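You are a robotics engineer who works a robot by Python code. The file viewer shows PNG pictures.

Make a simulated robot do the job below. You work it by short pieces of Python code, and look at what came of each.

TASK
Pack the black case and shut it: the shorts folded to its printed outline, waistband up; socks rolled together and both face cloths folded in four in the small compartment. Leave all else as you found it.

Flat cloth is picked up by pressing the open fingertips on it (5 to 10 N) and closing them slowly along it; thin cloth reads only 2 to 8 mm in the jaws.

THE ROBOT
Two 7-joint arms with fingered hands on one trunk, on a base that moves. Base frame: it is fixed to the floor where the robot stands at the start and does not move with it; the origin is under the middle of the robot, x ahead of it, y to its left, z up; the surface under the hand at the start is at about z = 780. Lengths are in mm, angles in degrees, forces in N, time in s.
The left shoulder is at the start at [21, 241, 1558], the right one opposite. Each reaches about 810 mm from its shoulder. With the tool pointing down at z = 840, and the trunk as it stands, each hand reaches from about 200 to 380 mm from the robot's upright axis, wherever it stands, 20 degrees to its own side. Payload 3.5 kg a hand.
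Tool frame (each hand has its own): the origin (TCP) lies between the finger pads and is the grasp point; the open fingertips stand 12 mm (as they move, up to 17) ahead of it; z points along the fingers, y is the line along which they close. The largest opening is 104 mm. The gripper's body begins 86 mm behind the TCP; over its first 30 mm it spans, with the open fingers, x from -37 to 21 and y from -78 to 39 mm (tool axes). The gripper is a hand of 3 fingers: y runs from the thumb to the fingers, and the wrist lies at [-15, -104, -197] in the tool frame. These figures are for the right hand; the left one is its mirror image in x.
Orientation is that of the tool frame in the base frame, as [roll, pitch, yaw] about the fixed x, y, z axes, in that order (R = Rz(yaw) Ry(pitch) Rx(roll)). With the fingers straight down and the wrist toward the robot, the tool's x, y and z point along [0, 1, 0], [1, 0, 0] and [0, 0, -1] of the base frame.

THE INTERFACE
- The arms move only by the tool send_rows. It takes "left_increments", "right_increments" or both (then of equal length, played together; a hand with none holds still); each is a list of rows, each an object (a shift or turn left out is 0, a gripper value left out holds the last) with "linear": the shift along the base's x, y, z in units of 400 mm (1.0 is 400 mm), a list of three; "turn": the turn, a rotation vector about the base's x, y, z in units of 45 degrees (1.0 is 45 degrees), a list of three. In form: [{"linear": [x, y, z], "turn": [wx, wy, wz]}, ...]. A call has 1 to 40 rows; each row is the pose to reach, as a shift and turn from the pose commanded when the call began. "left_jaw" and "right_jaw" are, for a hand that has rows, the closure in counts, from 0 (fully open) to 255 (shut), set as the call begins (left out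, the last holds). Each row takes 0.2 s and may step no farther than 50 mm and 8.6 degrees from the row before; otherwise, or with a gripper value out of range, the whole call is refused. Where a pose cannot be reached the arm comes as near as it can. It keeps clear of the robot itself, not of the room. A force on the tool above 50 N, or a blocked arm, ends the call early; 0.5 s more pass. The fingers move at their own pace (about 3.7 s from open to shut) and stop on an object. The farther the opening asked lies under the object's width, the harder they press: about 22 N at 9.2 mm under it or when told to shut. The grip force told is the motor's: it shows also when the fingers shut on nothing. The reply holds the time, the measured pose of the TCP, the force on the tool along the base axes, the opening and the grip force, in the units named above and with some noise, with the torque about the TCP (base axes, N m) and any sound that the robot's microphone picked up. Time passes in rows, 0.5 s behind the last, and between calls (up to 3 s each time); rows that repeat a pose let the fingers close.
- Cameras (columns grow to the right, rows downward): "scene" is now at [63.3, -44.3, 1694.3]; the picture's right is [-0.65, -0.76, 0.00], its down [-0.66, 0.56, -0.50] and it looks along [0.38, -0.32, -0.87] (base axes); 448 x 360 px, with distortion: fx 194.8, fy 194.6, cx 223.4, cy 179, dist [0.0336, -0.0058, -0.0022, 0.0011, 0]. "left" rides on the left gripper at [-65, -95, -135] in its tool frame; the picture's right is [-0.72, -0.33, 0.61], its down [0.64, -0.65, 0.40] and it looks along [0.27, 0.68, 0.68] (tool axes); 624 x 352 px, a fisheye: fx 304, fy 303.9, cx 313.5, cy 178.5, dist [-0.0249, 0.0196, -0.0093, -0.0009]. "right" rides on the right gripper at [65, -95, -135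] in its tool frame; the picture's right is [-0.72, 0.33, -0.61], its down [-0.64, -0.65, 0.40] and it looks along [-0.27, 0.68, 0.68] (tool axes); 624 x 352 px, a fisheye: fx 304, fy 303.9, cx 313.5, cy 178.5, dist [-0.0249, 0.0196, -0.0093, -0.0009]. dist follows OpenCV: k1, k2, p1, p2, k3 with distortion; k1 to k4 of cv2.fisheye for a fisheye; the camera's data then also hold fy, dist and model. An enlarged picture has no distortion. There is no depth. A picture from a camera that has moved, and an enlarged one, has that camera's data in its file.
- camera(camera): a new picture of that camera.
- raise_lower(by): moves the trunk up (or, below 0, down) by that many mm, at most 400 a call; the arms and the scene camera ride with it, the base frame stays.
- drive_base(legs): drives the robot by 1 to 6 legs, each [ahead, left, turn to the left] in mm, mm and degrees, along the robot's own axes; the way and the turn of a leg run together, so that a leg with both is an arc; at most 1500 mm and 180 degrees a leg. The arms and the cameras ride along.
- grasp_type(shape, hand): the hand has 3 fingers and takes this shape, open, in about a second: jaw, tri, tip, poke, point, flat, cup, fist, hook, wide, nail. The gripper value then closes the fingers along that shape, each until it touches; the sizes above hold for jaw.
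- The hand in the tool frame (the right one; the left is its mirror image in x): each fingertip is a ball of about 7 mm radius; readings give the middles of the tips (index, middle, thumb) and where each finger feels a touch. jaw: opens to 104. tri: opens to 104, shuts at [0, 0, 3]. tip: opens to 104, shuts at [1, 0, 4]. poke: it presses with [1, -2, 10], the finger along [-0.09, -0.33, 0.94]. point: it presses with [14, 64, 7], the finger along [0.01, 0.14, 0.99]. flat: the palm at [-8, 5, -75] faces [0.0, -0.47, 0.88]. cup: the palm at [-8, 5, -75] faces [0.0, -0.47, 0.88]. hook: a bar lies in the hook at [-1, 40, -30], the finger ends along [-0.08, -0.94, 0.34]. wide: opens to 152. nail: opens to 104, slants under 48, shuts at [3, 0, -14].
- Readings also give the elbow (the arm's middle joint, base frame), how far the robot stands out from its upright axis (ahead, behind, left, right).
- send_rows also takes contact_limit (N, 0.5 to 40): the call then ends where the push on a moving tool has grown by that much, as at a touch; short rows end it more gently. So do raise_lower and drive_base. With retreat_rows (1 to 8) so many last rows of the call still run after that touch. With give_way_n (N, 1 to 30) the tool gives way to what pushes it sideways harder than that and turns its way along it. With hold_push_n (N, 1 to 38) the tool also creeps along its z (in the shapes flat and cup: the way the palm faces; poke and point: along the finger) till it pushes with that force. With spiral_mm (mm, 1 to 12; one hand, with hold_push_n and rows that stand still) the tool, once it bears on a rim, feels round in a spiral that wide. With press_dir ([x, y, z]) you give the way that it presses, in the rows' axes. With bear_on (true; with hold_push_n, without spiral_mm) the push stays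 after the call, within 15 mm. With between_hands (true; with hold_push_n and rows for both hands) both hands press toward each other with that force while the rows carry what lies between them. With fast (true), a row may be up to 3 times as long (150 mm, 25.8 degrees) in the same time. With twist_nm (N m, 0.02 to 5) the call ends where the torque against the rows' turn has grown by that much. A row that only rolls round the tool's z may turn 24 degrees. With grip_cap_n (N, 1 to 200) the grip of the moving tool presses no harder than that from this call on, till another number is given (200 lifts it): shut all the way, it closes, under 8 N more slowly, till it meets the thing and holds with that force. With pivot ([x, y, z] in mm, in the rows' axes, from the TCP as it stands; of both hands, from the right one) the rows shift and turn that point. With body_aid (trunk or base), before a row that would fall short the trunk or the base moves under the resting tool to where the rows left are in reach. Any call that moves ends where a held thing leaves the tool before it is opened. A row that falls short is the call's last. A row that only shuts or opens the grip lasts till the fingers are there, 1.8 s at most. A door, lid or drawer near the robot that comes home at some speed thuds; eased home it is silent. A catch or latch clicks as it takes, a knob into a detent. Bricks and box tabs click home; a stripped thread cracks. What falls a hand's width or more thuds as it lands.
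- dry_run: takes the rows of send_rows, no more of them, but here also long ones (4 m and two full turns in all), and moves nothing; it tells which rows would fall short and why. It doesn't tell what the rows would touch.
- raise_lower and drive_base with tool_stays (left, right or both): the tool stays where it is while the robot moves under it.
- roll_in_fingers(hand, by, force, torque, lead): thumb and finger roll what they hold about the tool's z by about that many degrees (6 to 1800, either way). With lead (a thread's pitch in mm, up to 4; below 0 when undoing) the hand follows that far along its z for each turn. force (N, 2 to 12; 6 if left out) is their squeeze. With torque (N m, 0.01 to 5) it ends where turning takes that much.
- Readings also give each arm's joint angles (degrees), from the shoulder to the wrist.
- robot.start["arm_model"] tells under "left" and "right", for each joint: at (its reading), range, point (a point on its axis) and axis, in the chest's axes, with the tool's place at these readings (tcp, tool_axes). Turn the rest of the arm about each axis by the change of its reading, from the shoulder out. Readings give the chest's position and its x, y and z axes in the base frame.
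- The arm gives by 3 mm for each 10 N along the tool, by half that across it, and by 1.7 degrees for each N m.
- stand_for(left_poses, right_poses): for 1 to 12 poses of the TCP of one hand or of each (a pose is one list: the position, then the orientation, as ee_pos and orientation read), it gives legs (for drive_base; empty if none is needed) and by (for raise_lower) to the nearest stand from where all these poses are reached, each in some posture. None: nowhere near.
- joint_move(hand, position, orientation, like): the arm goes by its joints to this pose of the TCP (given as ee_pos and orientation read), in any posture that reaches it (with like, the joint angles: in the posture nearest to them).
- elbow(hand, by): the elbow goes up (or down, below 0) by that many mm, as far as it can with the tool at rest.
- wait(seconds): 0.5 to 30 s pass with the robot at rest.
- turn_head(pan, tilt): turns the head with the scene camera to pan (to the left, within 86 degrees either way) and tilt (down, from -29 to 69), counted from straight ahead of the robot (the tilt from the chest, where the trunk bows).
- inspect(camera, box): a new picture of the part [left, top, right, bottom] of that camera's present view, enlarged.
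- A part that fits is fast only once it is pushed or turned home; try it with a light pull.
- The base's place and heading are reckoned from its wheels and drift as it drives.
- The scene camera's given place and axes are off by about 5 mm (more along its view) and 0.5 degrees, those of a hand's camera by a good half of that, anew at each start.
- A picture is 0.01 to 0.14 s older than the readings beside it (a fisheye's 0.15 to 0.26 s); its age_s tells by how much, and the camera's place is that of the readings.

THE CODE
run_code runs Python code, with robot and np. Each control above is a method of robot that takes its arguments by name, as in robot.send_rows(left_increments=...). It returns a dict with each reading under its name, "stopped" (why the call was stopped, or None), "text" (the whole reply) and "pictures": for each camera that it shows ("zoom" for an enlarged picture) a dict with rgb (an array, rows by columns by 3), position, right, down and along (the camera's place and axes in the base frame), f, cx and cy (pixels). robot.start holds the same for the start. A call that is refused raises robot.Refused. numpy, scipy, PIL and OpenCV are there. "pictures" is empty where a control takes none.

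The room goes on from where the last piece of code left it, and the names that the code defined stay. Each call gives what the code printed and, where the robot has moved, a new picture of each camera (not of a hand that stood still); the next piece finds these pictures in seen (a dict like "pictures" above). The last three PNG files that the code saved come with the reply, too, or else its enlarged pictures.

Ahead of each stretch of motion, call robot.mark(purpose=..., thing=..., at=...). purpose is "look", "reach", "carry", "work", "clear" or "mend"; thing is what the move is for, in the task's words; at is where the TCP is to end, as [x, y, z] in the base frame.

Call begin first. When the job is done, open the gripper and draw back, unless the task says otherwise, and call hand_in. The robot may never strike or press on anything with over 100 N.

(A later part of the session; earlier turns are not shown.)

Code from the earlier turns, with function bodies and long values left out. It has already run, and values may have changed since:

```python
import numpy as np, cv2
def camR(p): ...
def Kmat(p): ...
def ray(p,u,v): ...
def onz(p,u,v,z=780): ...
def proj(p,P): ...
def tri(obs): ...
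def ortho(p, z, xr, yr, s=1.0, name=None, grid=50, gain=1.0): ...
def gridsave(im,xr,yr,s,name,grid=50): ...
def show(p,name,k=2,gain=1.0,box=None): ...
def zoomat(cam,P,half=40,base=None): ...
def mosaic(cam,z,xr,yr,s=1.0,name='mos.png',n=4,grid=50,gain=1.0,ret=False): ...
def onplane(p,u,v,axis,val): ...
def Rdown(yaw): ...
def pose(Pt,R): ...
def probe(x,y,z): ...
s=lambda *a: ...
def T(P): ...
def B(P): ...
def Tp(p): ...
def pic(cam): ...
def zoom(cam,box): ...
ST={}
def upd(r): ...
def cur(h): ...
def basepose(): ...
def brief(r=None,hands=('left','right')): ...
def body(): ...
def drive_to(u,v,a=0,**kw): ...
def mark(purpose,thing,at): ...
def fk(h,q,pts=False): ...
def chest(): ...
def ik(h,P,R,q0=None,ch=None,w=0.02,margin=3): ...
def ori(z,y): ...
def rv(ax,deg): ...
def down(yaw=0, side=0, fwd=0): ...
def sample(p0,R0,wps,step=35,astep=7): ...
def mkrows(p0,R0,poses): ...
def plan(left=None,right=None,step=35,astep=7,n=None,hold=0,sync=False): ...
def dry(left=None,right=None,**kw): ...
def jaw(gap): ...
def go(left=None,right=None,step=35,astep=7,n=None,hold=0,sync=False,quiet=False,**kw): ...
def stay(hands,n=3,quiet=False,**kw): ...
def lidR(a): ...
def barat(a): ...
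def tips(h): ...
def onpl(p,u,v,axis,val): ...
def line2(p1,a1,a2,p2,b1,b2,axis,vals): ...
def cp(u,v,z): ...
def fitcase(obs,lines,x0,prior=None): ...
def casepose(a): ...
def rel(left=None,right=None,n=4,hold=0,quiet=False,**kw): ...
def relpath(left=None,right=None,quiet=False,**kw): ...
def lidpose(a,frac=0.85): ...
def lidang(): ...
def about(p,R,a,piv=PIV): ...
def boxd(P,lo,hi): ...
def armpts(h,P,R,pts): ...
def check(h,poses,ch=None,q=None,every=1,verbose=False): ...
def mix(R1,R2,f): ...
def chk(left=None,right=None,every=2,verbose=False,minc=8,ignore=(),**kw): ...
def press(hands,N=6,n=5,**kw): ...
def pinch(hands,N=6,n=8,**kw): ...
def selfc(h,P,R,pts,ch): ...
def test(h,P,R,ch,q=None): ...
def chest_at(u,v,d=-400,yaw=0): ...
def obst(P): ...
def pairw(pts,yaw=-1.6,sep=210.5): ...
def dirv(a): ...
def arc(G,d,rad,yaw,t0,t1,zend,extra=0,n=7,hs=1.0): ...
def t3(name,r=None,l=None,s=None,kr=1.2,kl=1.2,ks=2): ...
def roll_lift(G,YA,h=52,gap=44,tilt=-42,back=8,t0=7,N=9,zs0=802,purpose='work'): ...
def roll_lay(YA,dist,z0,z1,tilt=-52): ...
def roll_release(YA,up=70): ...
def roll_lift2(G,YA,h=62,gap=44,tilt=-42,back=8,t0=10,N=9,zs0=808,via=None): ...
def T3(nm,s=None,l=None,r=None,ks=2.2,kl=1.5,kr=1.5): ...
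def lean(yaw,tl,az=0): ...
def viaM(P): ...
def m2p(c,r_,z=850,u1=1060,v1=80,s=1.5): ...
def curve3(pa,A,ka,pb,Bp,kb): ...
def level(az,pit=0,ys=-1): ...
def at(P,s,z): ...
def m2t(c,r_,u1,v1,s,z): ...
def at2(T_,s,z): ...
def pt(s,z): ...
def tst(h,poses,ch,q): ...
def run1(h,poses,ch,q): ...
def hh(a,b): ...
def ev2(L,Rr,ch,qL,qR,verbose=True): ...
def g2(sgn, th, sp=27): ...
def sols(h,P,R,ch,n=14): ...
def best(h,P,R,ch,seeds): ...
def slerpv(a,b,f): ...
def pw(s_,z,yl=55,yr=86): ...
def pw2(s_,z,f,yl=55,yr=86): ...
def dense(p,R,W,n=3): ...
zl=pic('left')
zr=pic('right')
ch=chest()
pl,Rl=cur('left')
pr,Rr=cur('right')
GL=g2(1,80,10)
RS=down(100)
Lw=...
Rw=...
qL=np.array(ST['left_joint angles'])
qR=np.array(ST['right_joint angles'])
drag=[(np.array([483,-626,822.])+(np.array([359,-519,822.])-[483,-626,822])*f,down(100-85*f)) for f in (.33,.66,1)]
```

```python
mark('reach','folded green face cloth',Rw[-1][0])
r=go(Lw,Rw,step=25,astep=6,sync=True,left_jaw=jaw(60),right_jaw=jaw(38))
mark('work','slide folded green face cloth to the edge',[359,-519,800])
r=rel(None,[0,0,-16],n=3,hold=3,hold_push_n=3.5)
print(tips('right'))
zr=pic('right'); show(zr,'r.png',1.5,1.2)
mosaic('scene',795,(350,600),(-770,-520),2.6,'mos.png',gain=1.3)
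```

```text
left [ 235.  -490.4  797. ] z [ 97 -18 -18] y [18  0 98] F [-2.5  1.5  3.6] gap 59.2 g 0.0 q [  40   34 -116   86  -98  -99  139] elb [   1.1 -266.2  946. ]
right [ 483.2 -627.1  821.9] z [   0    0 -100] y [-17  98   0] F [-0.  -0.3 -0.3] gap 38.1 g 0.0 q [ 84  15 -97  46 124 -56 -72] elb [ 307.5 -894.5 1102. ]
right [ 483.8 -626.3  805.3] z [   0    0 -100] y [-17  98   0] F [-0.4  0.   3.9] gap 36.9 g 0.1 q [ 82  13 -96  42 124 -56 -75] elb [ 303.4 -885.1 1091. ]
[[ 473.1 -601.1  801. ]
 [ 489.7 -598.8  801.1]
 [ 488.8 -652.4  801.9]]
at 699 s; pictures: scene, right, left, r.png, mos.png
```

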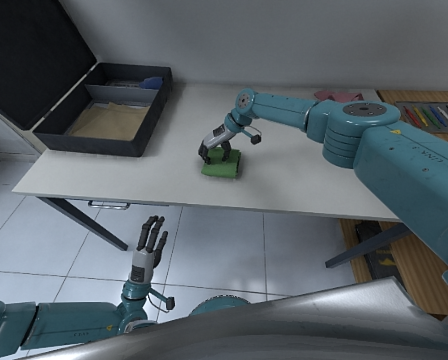

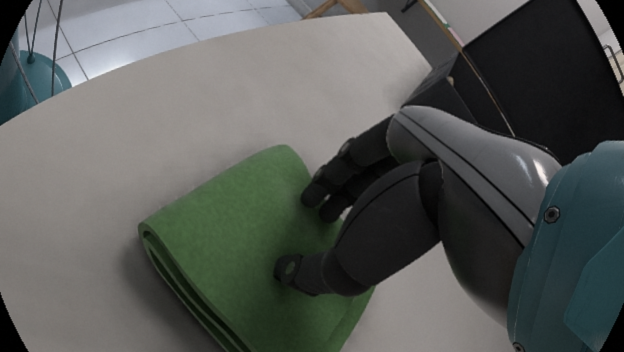

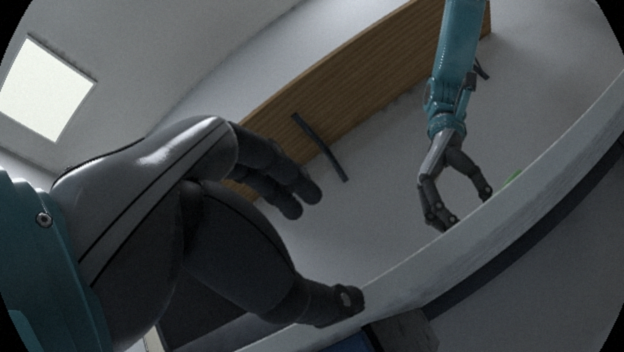

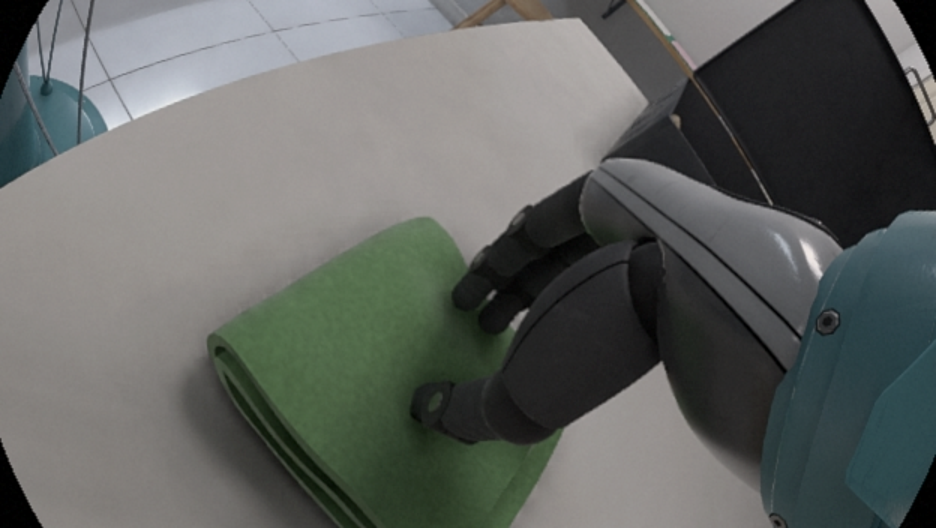

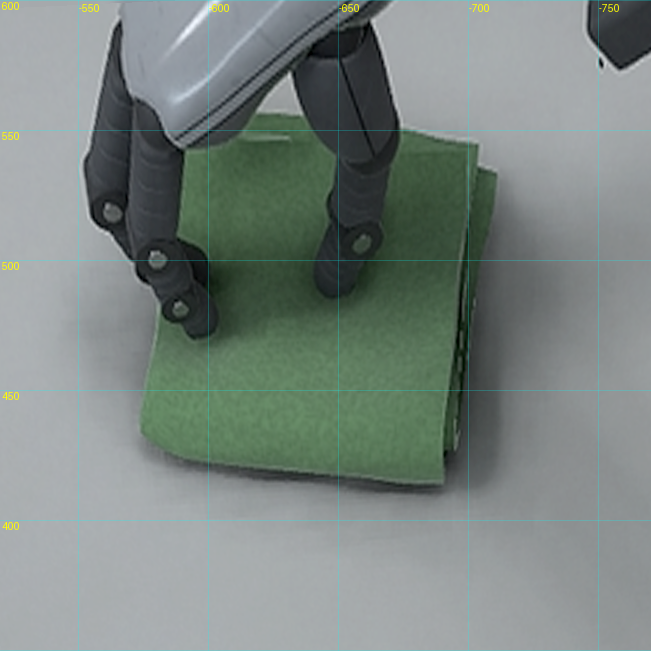

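```python
pr,Rr=cur('right'); S0=pr.copy(); E0=np.array([359,-519,pr[2]])
f=0.2
r=go(None,[(S0+(E0-S0)*f,down(100-85*f))],step=7,astep=3.5,hold_push_n=3.5)
zr=pic('right'); show(zr,'r.png',1.5,1.2)
mosaic('scene',795,(330,580),(-750,-500),2.6,'mos.png',gain=1.3)
```

```text
right [ 459.6 -605.2  805.6] z [   0   -1 -100] y [12 99 -1] F [ 0.3 -0.9  3.5] gap 37.5 g 0.1 q [  87   19 -106   65  112  -35  -39] elb [ 309.6 -917.6 1111. ]
at 701 s; pictures: scene, right, r.png, mos.png
```

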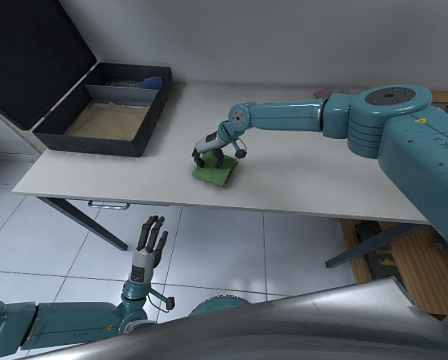

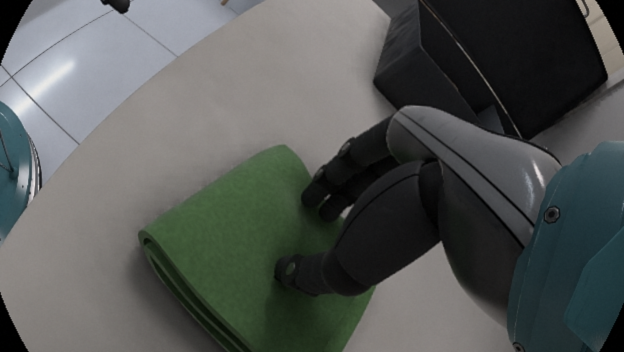

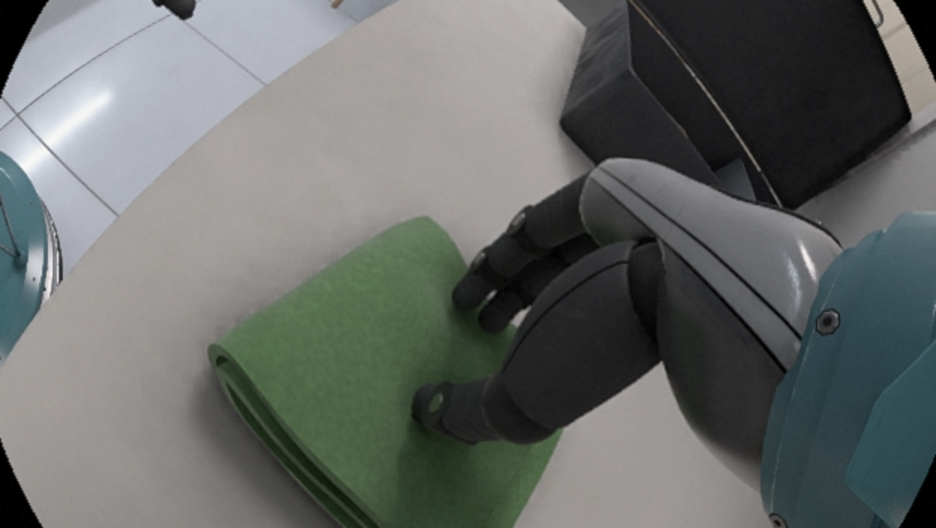

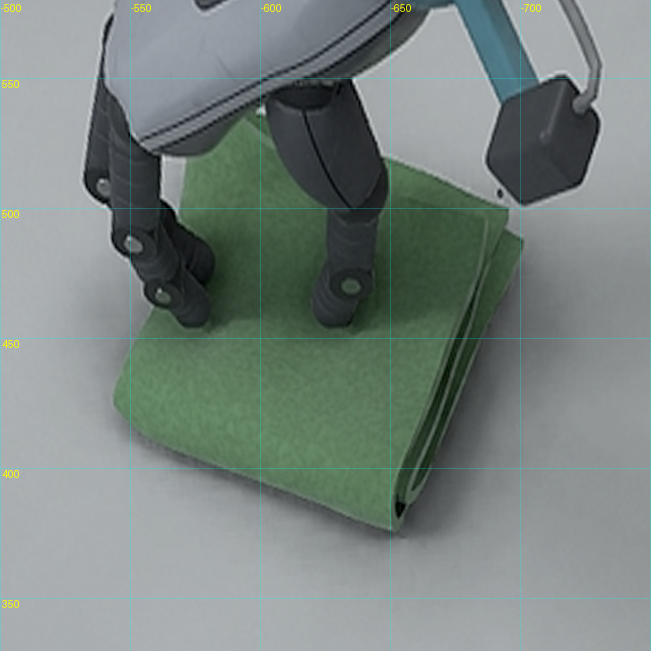

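```python
E0=np.array([356,-519,S0[2]])
W=[(S0+(E0-S0)*f,down(100-85*f)) for f in (0.45,0.7,1)]
print(dry(None,W,step=9,astep=4.5))
r=go(None,W,step=9,astep=4.5,hold_push_n=3.5)
zr=pic('right'); show(zr,'r.png',1.5,1.2); zl=pic('left'); show(zl,'l.png',1.5,1.2)
mosaic('scene',790,(220,470),(-650,-400),2.6,'mos.png',gain=1.3)
```

```text
dry 16 rows: every row is in reach
True
right [ 356.  -519.5  804.9] z [   0    0 -100] y [97 26  1] F [ 2.  -1.   3.4] gap 38.4 g 0.1 q [  84    1 -108   88   37  -75  100] elb [ 292.8 -824.  1094. ]
at 705 s; pictures: scene, right, r.png, l.png, mos.png
```

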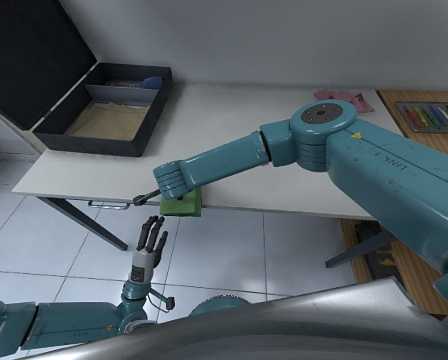

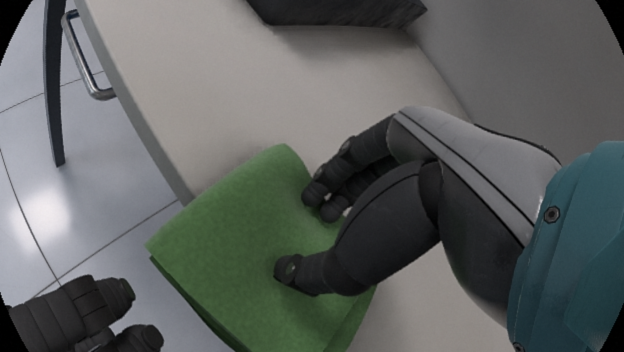

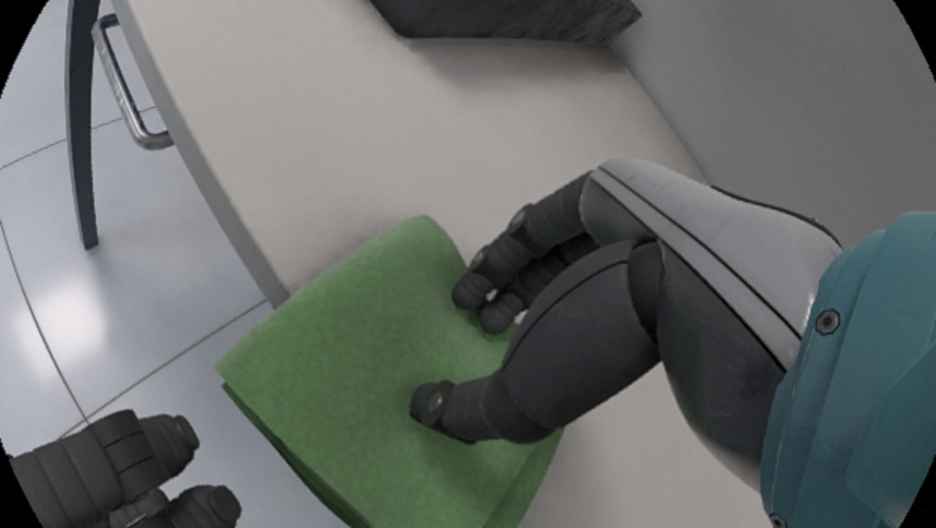

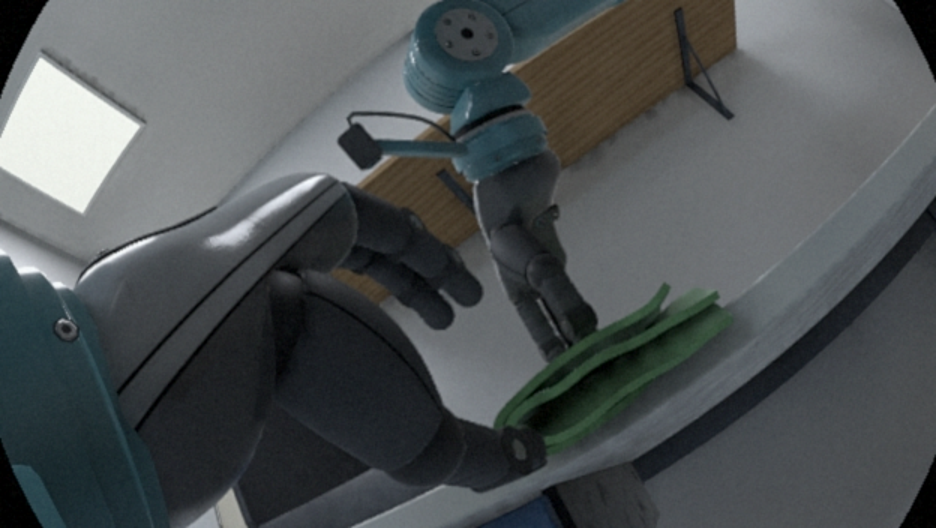

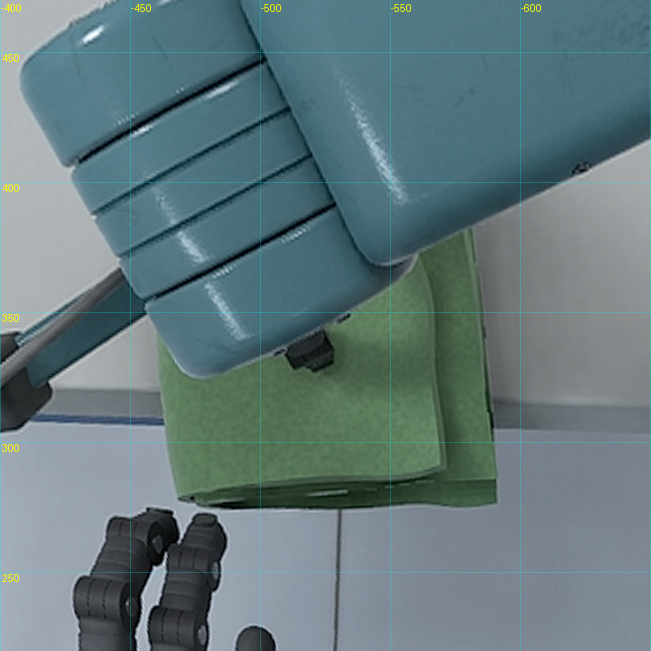

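```python
pr,Rr=cur('right')
Rw=[(pr+[0,0,25],Rr),(np.array([400,-600,880.]),down(20)),(np.array([420,-720,890.]),down(35))]
Lw=[(cur('left')[0],GL),(np.array([238,-510,795.]),GL),(np.array([242,-535,792.]),GL)]
ok=chk(Lw,Rw,step=25,astep=6,sync=True,minc=5)
mark('clear','folded green face cloth',Rw[-1][0])
r=go(Lw,Rw,step=25,astep=6,sync=True,left_jaw=jaw(66))
zl=pic('left'); show(zl,'l.png',1.5,1.3)
zs=zoomat('scene',[300,-530,785],26); show(zs,'zs.png',1.5,1.3)
zl2=zoomat('left',[285,-540,785],70); show(zl2,'zl.png',1.3,1.5)
```

```text
left ikerr 0 {} q [  38   27 -115   82  -97  -99  135]
right ikerr 0 {} q [ 100   46 -110  115   48  -51   65]
dry 11 rows: every row is in reach
left [ 242.1 -534.4  791.8] z [ 97 -18 -17] y [17  0 99] F [-3.2  1.4  3.8] gap 64.8 g 0.0 q [  38   27 -115   82  -97  -98  136] elb [   8.3 -298.4  929. ]
right [ 418.5 -718.9  888. ] z [   0    0 -100] y [82 57  0] F [-0.9 -0.3 -0.6] gap 38.8 g 0.0 q [  99   46 -109  115   47  -52   66] elb [  281.8 -1049.8  1172. ]
at 708 s; pictures: scene, right, left, l.png, zs.png, zl.png
```

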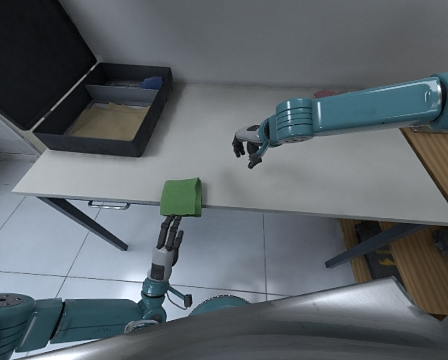

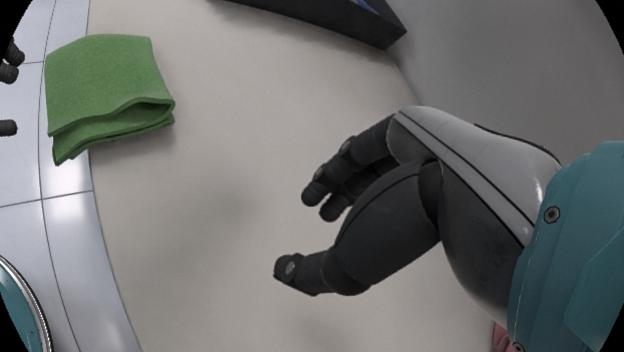

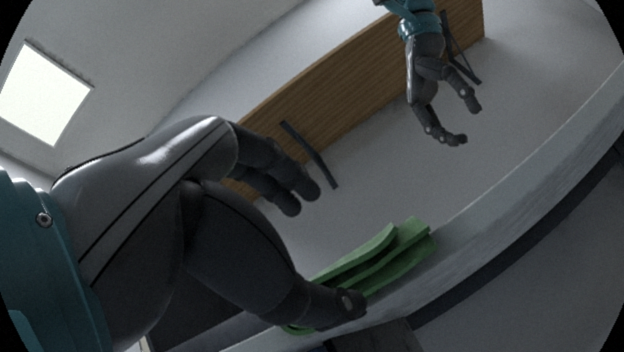

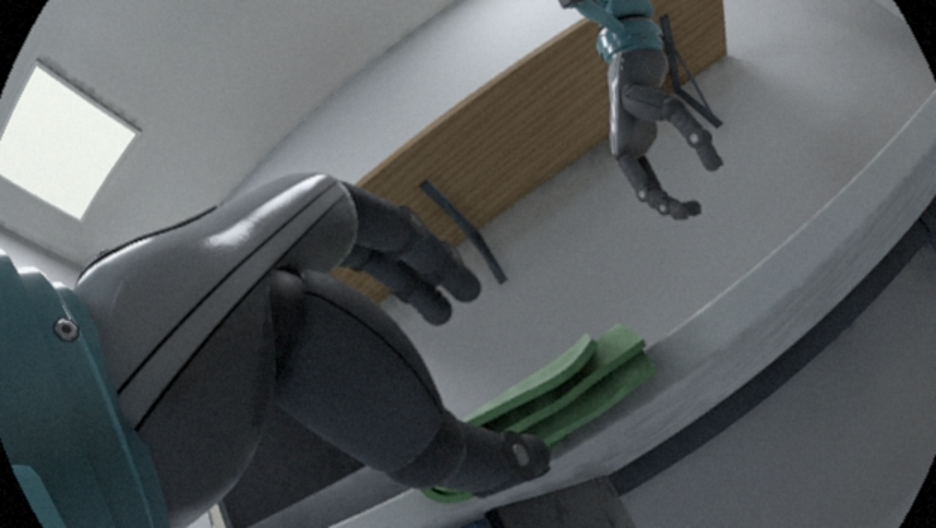

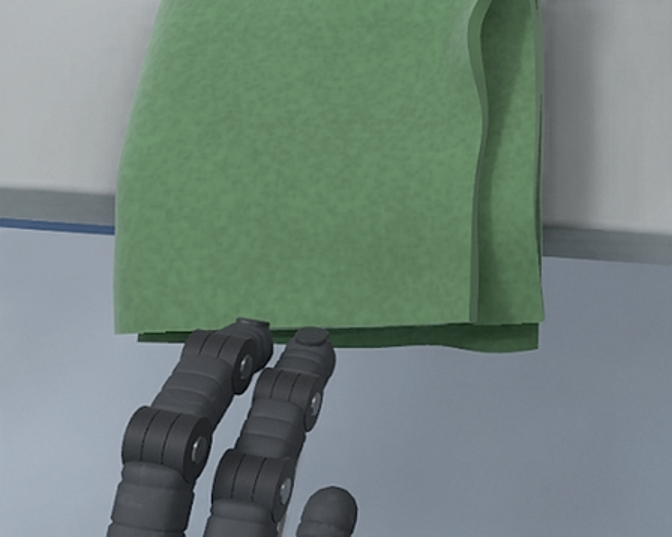

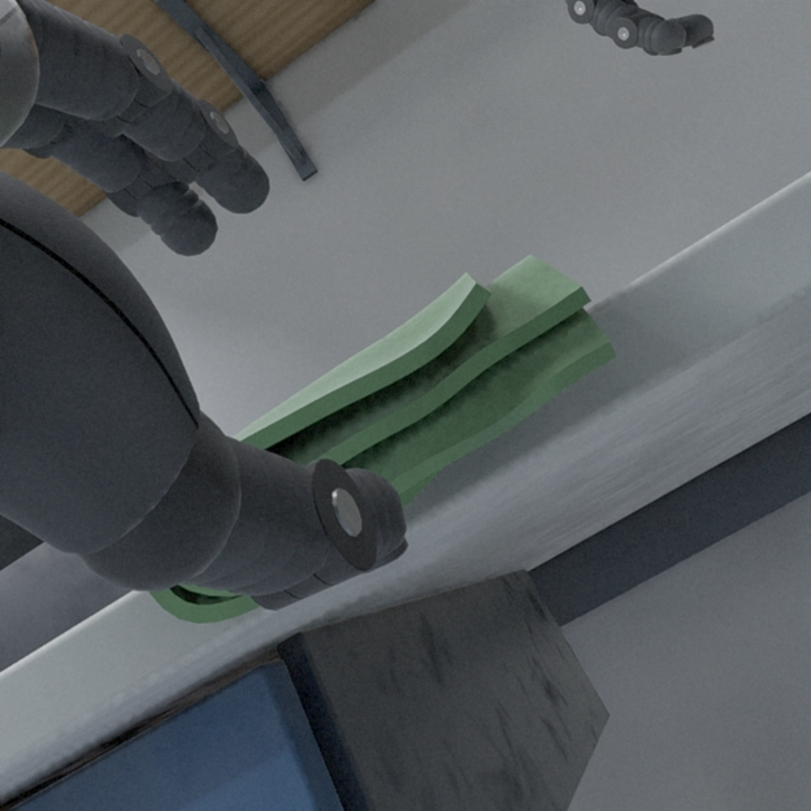

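```python
zl=zl2; zr=pic('right')
T3('top',s=(474,322),l=(490,293),ks=1.5,kl=1.3)
T3('2nd',s=(543,320),l=(589,298),ks=1.5,kl=1.3)
T3('3rd',s=(538,351),l=(614,355),ks=1.5,kl=1.3)
e=curve3(zl,[(560,385),(500,430),(450,462),(410,495)],1.3,zs,[(538,351),(490,351),(440,346),(340,347),(138,341)],1.5)
e=curve3(zl,[(420,358),(350,392),(280,430)],1.3,zs,[(474,322),(340,328),(116,333)],1.5)
print('edge',onz(zs,560/1.5,228/1.5,781),onz(zs,100/1.5,192/1.5,781))
print(tips('left'),[proj(zs,t)*1.5 for t in tips('left')])
z3=zoomat('right',[300,-560,785],60); show(z3,'zr.png',1.3,1.4)
```

```text
top [ 285.8 -573.2  784.1] [1.1, 1.1]
2nd [ 292.4 -591.6  772.7] [1.2, 1.2]
3rd [ 288.9 -588.6  758.4] [0.6, 0.6]
  (560, 385) -> [498. 351.] [ 288.4 -575.7  758.6] 0.1
  (500, 430) -> [441. 346.] [ 289.8 -558.4  757.1] 0.1
  (450, 462) -> [397. 346.] [ 289.3 -544.9  756.6] 0.1
  (410, 495) -> [357. 347.] [ 289.3 -532.6  754.9] 0.2
  (420, 358) -> [405. 325.] [ 286.  -551.4  779.6] 0.1
  (350, 392) -> [339. 328.] [ 283.6 -532.6  780.8] 0.2
  (280, 430) -> [272. 330.] [ 282.  -513.3  781.3] 0.2
edge [ 318.9 -593.4  781. ] [ 324.5 -452.6  781. ]
[[ 251.7 -540.5  830.5]
 [ 253.5 -524.1  830. ]
 [ 238.5 -535.4  752.1]] [array([[315.6, 361.5]]), array([[255. , 353.3]]), array([[339.8, 514.3]])]
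at 708 s; pictures: zr.png
```

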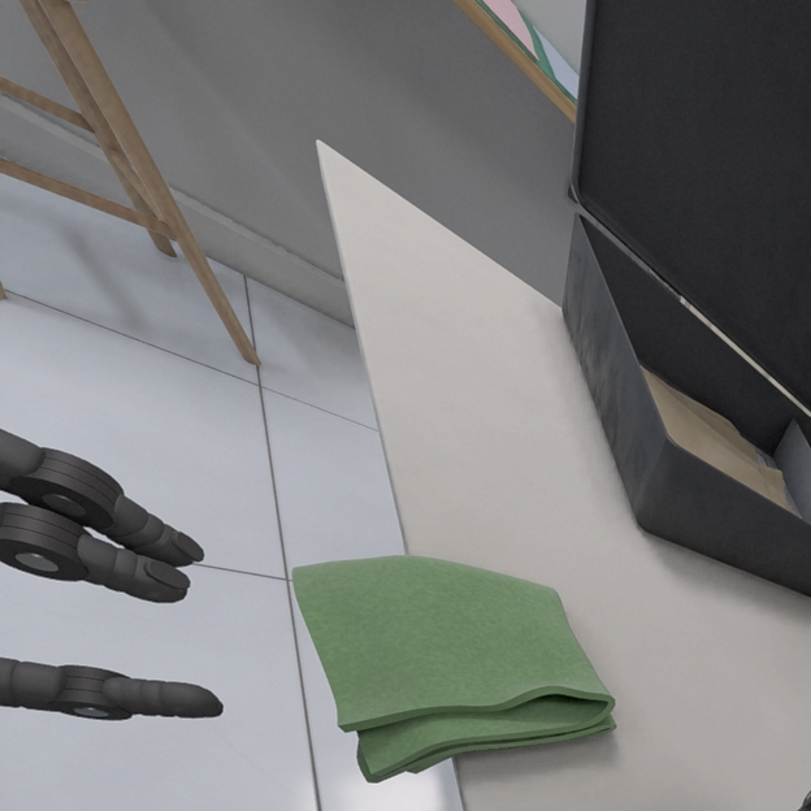

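```python
P1=np.array([306.5,-543,774.]); P2=np.array([306.5,-543,792.])
print(dry([(np.array([262,-541,775.]),GL),(P1,GL),(P2,GL)],None,step=12))
mark('reach','folded green face cloth',P1)
r=go([(np.array([262,-541,775.]),GL),(P1,GL)],None,step=12,left_jaw=jaw(74))
zl=pic('left'); show(zl,'l0.png',1.5,1.4)
print(tips('left'))
if not r['stopped']:
    mark('work','folded green face cloth',P2)
    r=rel([0,0,18],None,n=9,hold=5,left_jaw=255)
    print(tips('left'))
zl=pic('left'); show(zl,'l.png',1.5,1.4)
z3=zoomat('right',[300,-560,785],50); show(z3,'zr.png',1.3,1.4)
```

```text
dry 8 rows: every row is in reach
True
left [ 306.5 -542.9  774.2] z [ 97 -17 -17] y [17  0 99] F [-3.   1.3  3.9] gap 72.8 g 0.1 q [  40   20 -110   67  -93  -94  144] elb [  31.7 -334.1  922. ]
[[ 317.3 -549.6  816.2]
 [ 318.8 -532.6  817. ]
 [ 301.2 -543.2  729.2]]
left [ 306.2 -543.2  792.5] z [ 97 -17 -17] y [17  0 99] F [-3.3  2.   6.1] gap 4.0 g 14.7 q [  41   22 -110   74  -93  -93  140] elb [  33.5 -319.4  930. ]
[[ 312.1 -550.   801. ]
 [ 313.  -532.3  797.2]
 [ 306.5 -544.1  774.2]]
at 713 s; pictures: scene, left, l0.png, l.png, zr.png
```

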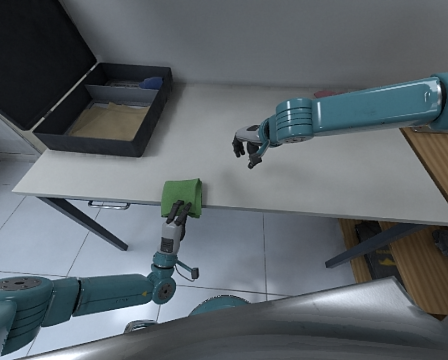

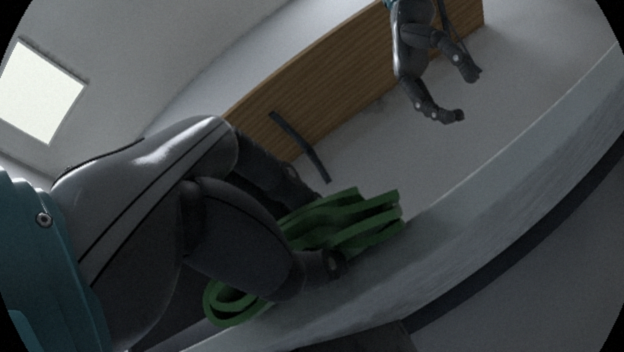

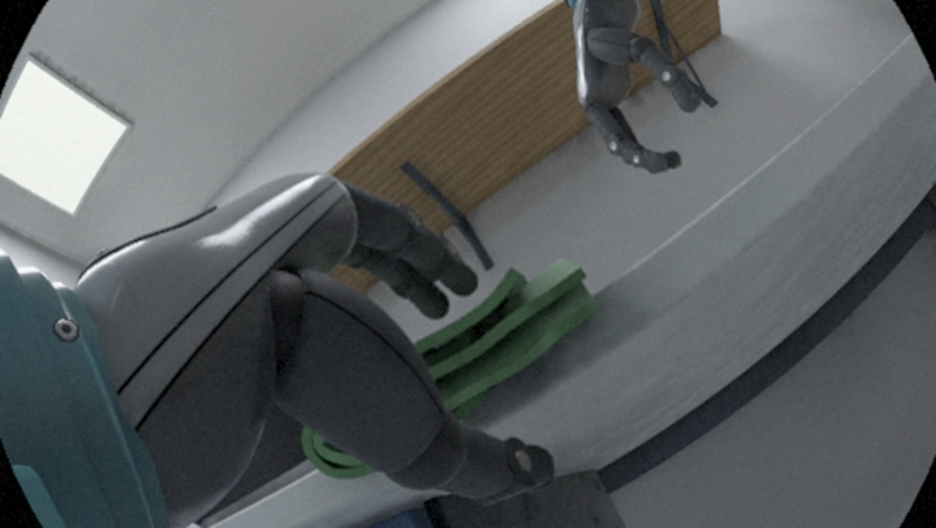

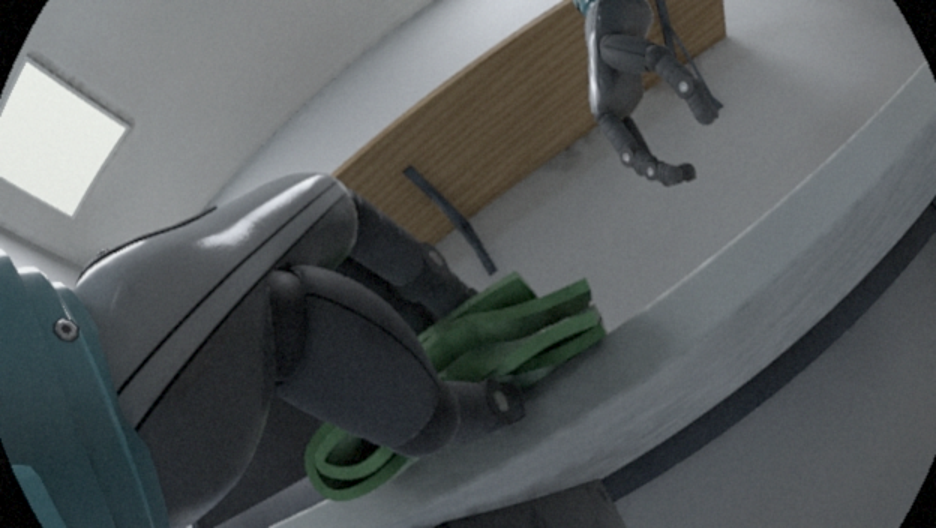

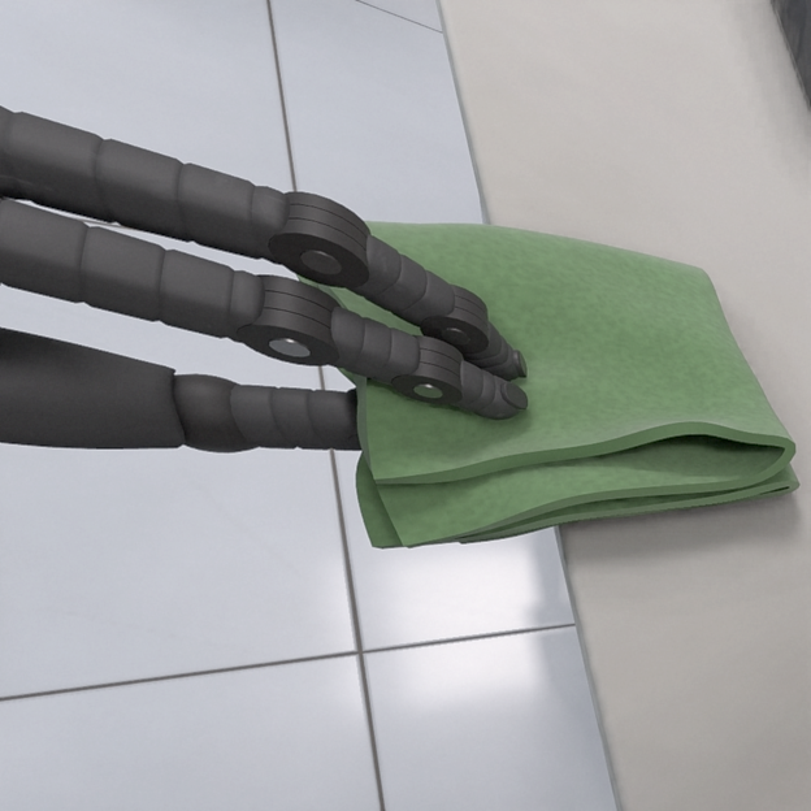

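```python
mark('carry','folded green face cloth',[310,-543,830])
r=go([(np.array([303,-543,800.]),GL),(np.array([308,-543,828.]),g2(1,72,10))],None,step=6,astep=2,hold=1)
print(tips('left'))
zl=zoomat('left',cur('left')[0]+[15,-15,-5],70); show(zl,'zl.png',1.3,2.0)
z3=zoomat('right',[320,-560,810],55); show(z3,'zr.png',1.3,1.4)
```

```text
left [ 308.  -543.4  827.6] z [ 93 -18 -31] y [31  0 95] F [-2.6  2.4  2.6] gap 0.0 g 20.3 q [  45   31 -109   95  -86  -84  130] elb [  33.1 -276.4  955. ]
[[ 313.8 -549.4  832.2]
 [ 316.9 -531.2  831.1]
 [ 307.  -541.1  813.9]]
at 716 s; pictures: scene, left, zl.png, zr.png
```

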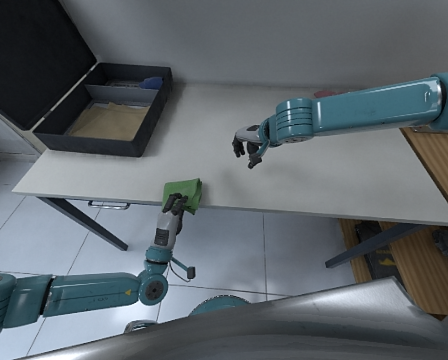

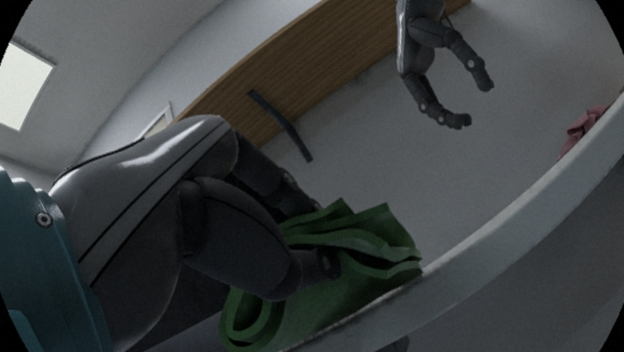

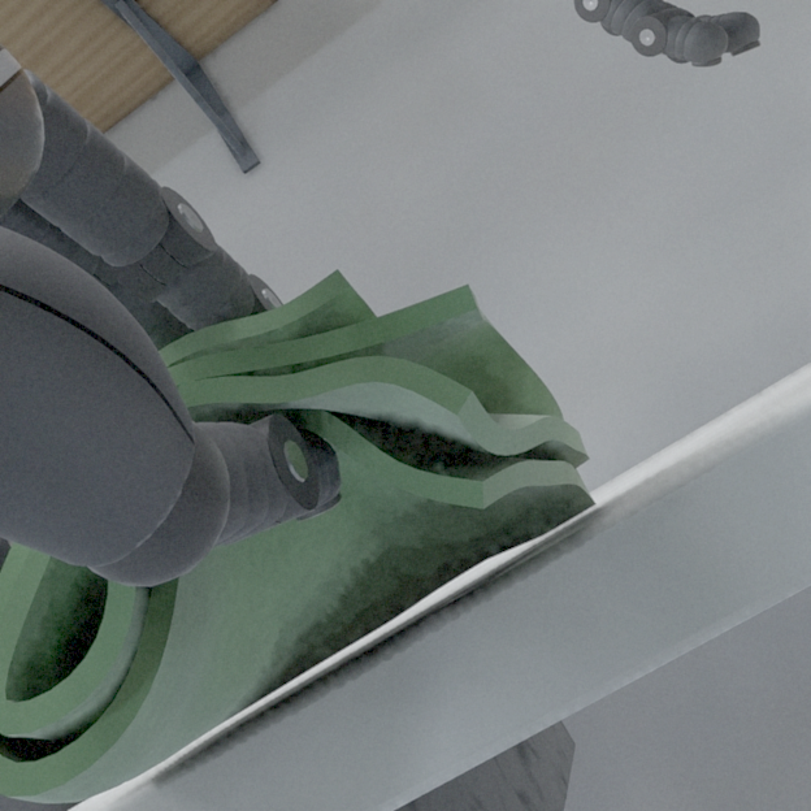

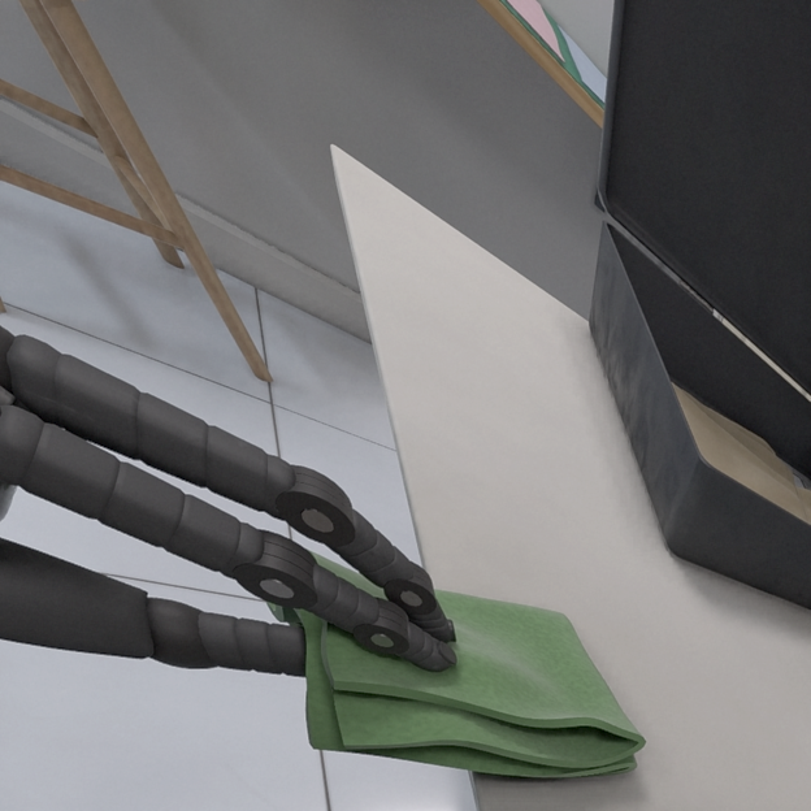

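```python
Lw=[(np.array([330,-535,870.]),g2(1,50,10)),(np.array([360,-510,930.]),rv([0,0,1],4)*g2(1,25,10)),(np.array([365,-450,990.]),rv([0,0,1],12)*g2(1,15,10)),(np.array([350,-390,1010.]),rv([0,0,1],18)*g2(1,15,10))]
pr,Rr=cur('right')
Rw=[(pr+(np.array([400,-790,980.])-pr)*f,down(35-5*f,0,15*f)) for f in (.25,.5,.75,1)]
ok=chk(Lw,Rw,step=16,astep=5,sync=True,minc=5)
if ok:
    mark('carry','folded green face cloth',Lw[-1][0])
    r=go(Lw,Rw,step=16,astep=5,sync=True)
    zl=pic('left'); show(zl,'l.png',1.5,1.3)
    z3=zoomat('right',cur('left')[0]+[0,0,-40],50); show(z3,'zr.png',1.2,1.3)
    zs=zoomat('scene',cur('left')[0]+[0,0,-40],35); show(zs,'zs.png',1.5,1.3)
```

```text
left ikerr 0 {} q [ 92  59 -85 133  37 -74  87]
right ikerr 0 {} q [ 105   70 -106  137   36  -54   70]
dry 19 rows: every row is in reach
left [ 349.7 -389.9 1009.8] z [ 29  -9 -95] y [92 30 25] F [0.3 1.4 0.6] gap 0.0 g 20.0 q [ 90  59 -82 132  37 -75  86] elb [  29.9 -161.4 1155. ]
right [ 399.5 -790.4  980.1] z [ 22  13 -97] y [83 49 26] F [ 0.8  0.3 -0.4] gap 38.8 g 0.1 q [ 105   70 -106  137   36  -54   70] elb [  201.  -1146.8  1187. ]
at 721 s; pictures: scene, right, left, l.png, zr.png, zs.png
```

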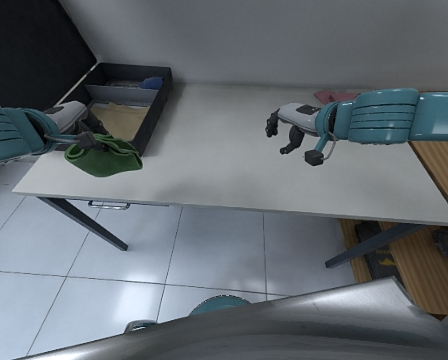

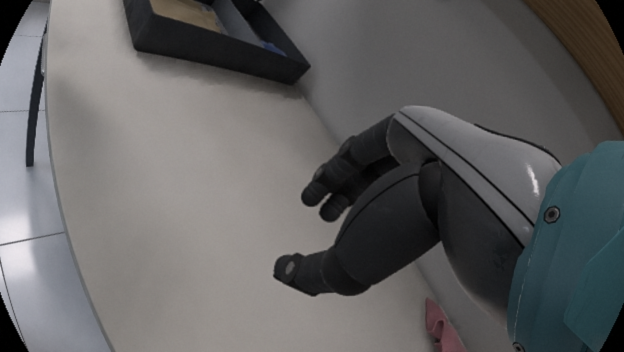

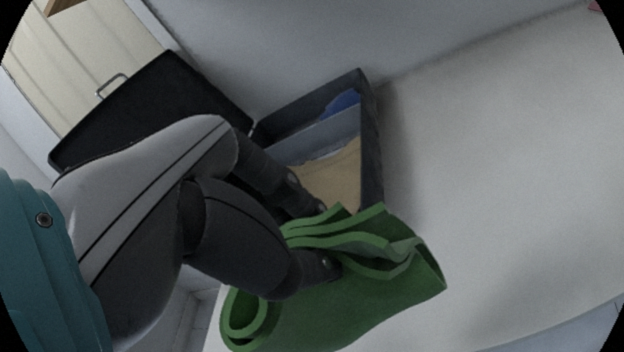

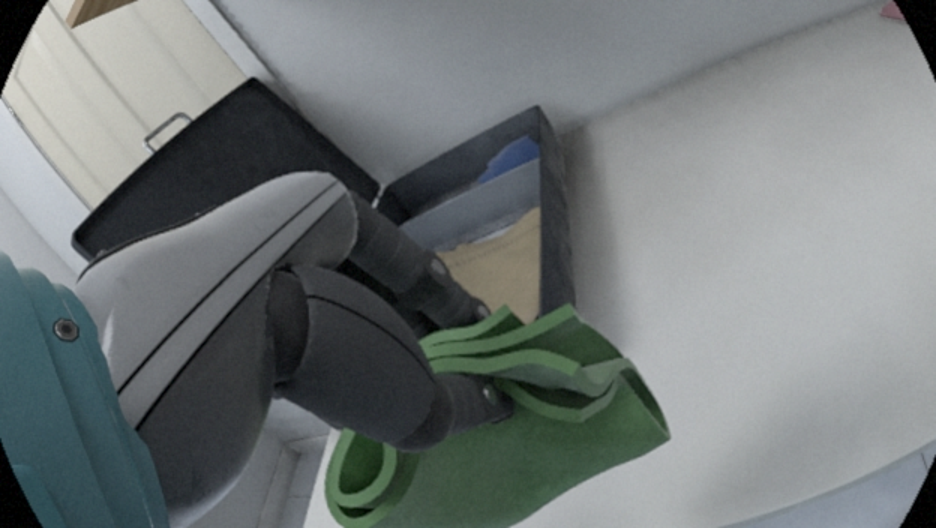

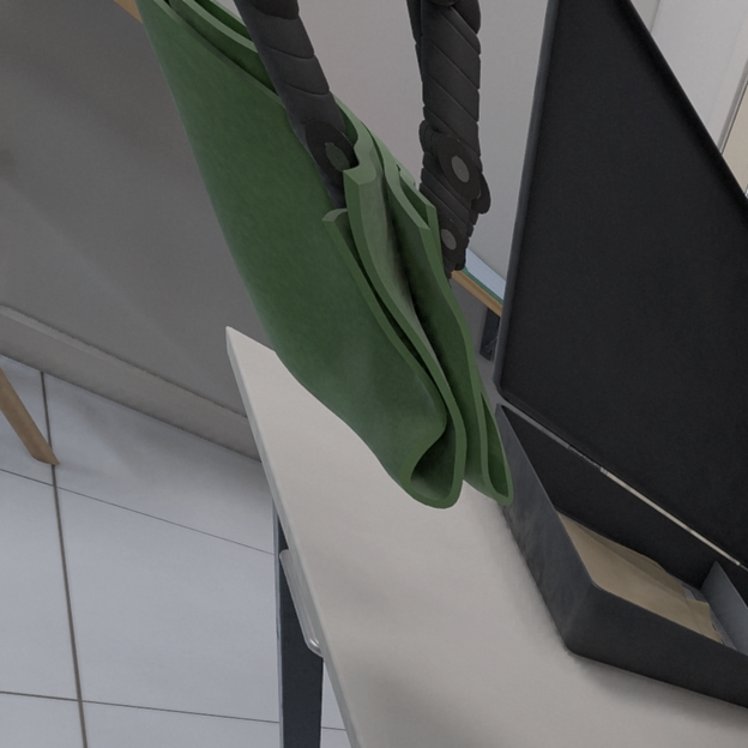

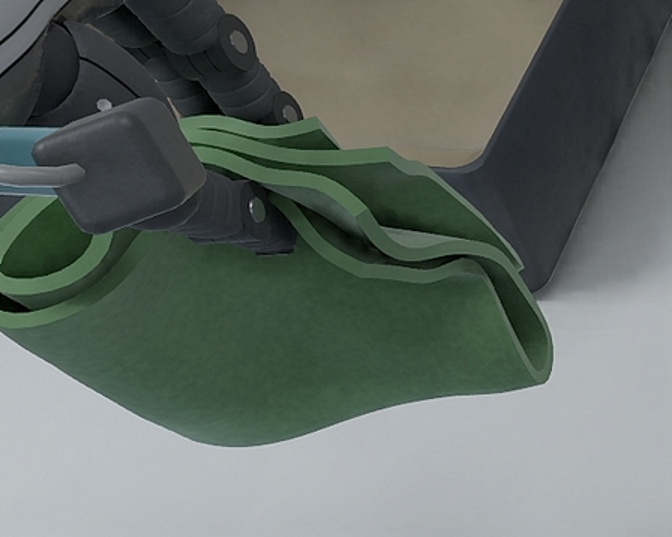

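```python
mark('carry','folded green face cloth',[650,-375,1010])
r=drive_to(110,-480,-10); print(r['stopped'],basepose(),cur('left')[0],cur('right')[0])
r=upd(robot.raise_lower(by=-112,tool_stays='both')); print(r['stopped'],ST['trunk travel left (down, up)']); brief(r,['left','right'])
ps=pic('scene'); show(ps,'s.png',2)
zl=pic('left'); show(zl,'l.png',1.5,1.3)
```

```text
None [ 116.1 -481.7   -9.9] [ 654.3 -378.9 1009.2] [ 546.4 -767.5  979.9]
None [-164.0, 590.0]
left [ 652.8 -379.9 1011.1] z [ 24 -19 -95] y [96 -7 26] F [0.6 1.5 0.7] gap 0.0 g 20.6 q [109  59 -70 137  59 -88  82] elb [ 483.   -51.9 1090. ]
right [ 545.1 -768.7  981. ] z [ 25   3 -97] y [96 13 26] F [ 0.2 -1.   0.3] gap 38.8 g 0.0 q [128  74 -94 144  65 -65  60] elb [  237.6 -1031.   1109. ]
at 725 s; pictures: scene, right, left, s.png, l.png
```

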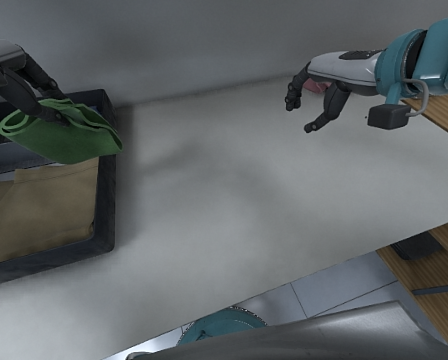

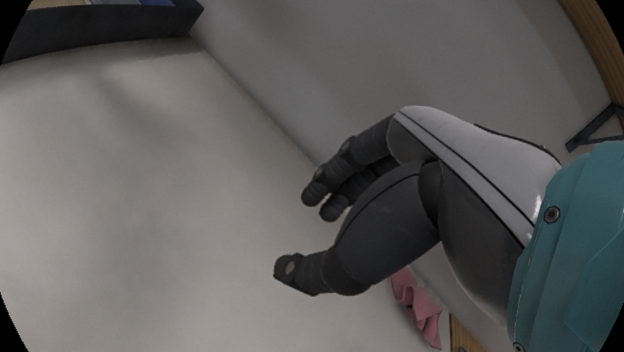

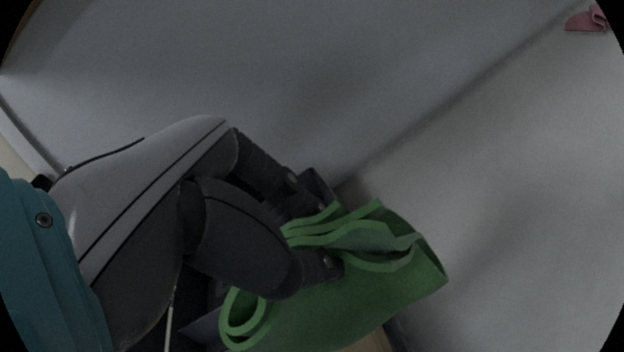

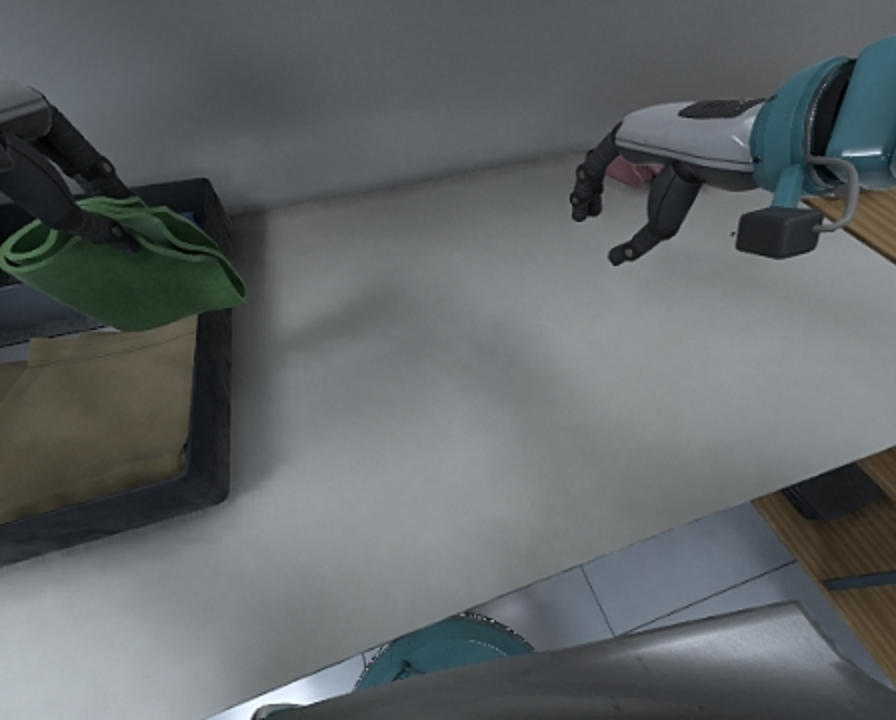

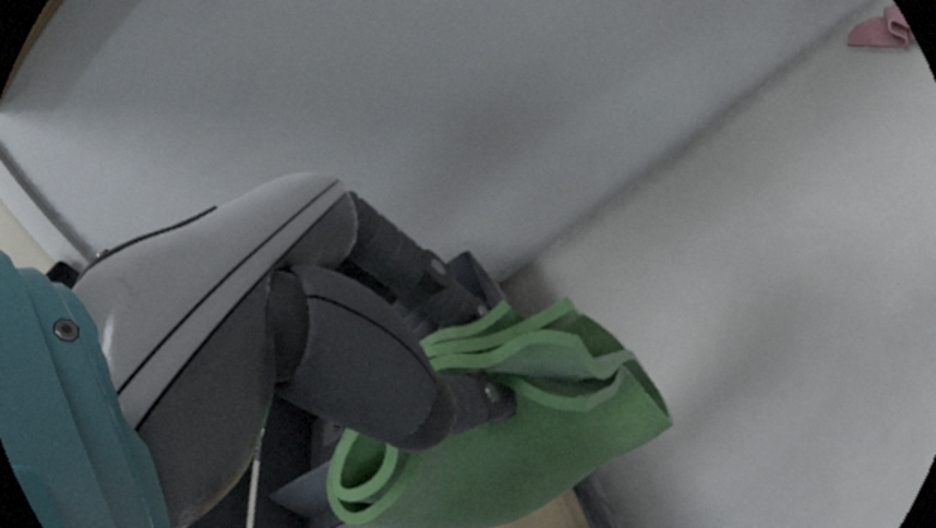

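```python
mark('look','small compartment',cur('left')[0])
r=upd(robot.turn_head(pan=32,tilt=32))
ps=pic('scene'); show(ps,'s.png',2,1.5)
mosaic('scene',856,(470,1070),(-450,50),1.5,'mos.png',gain=1.8)
z3=zoomat('right',[850,-350,820],70); show(z3,'zr.png',1.2,1.6)
```

```text
at 727 s; pictures: scene, s.png, mos.png, zr.png
```

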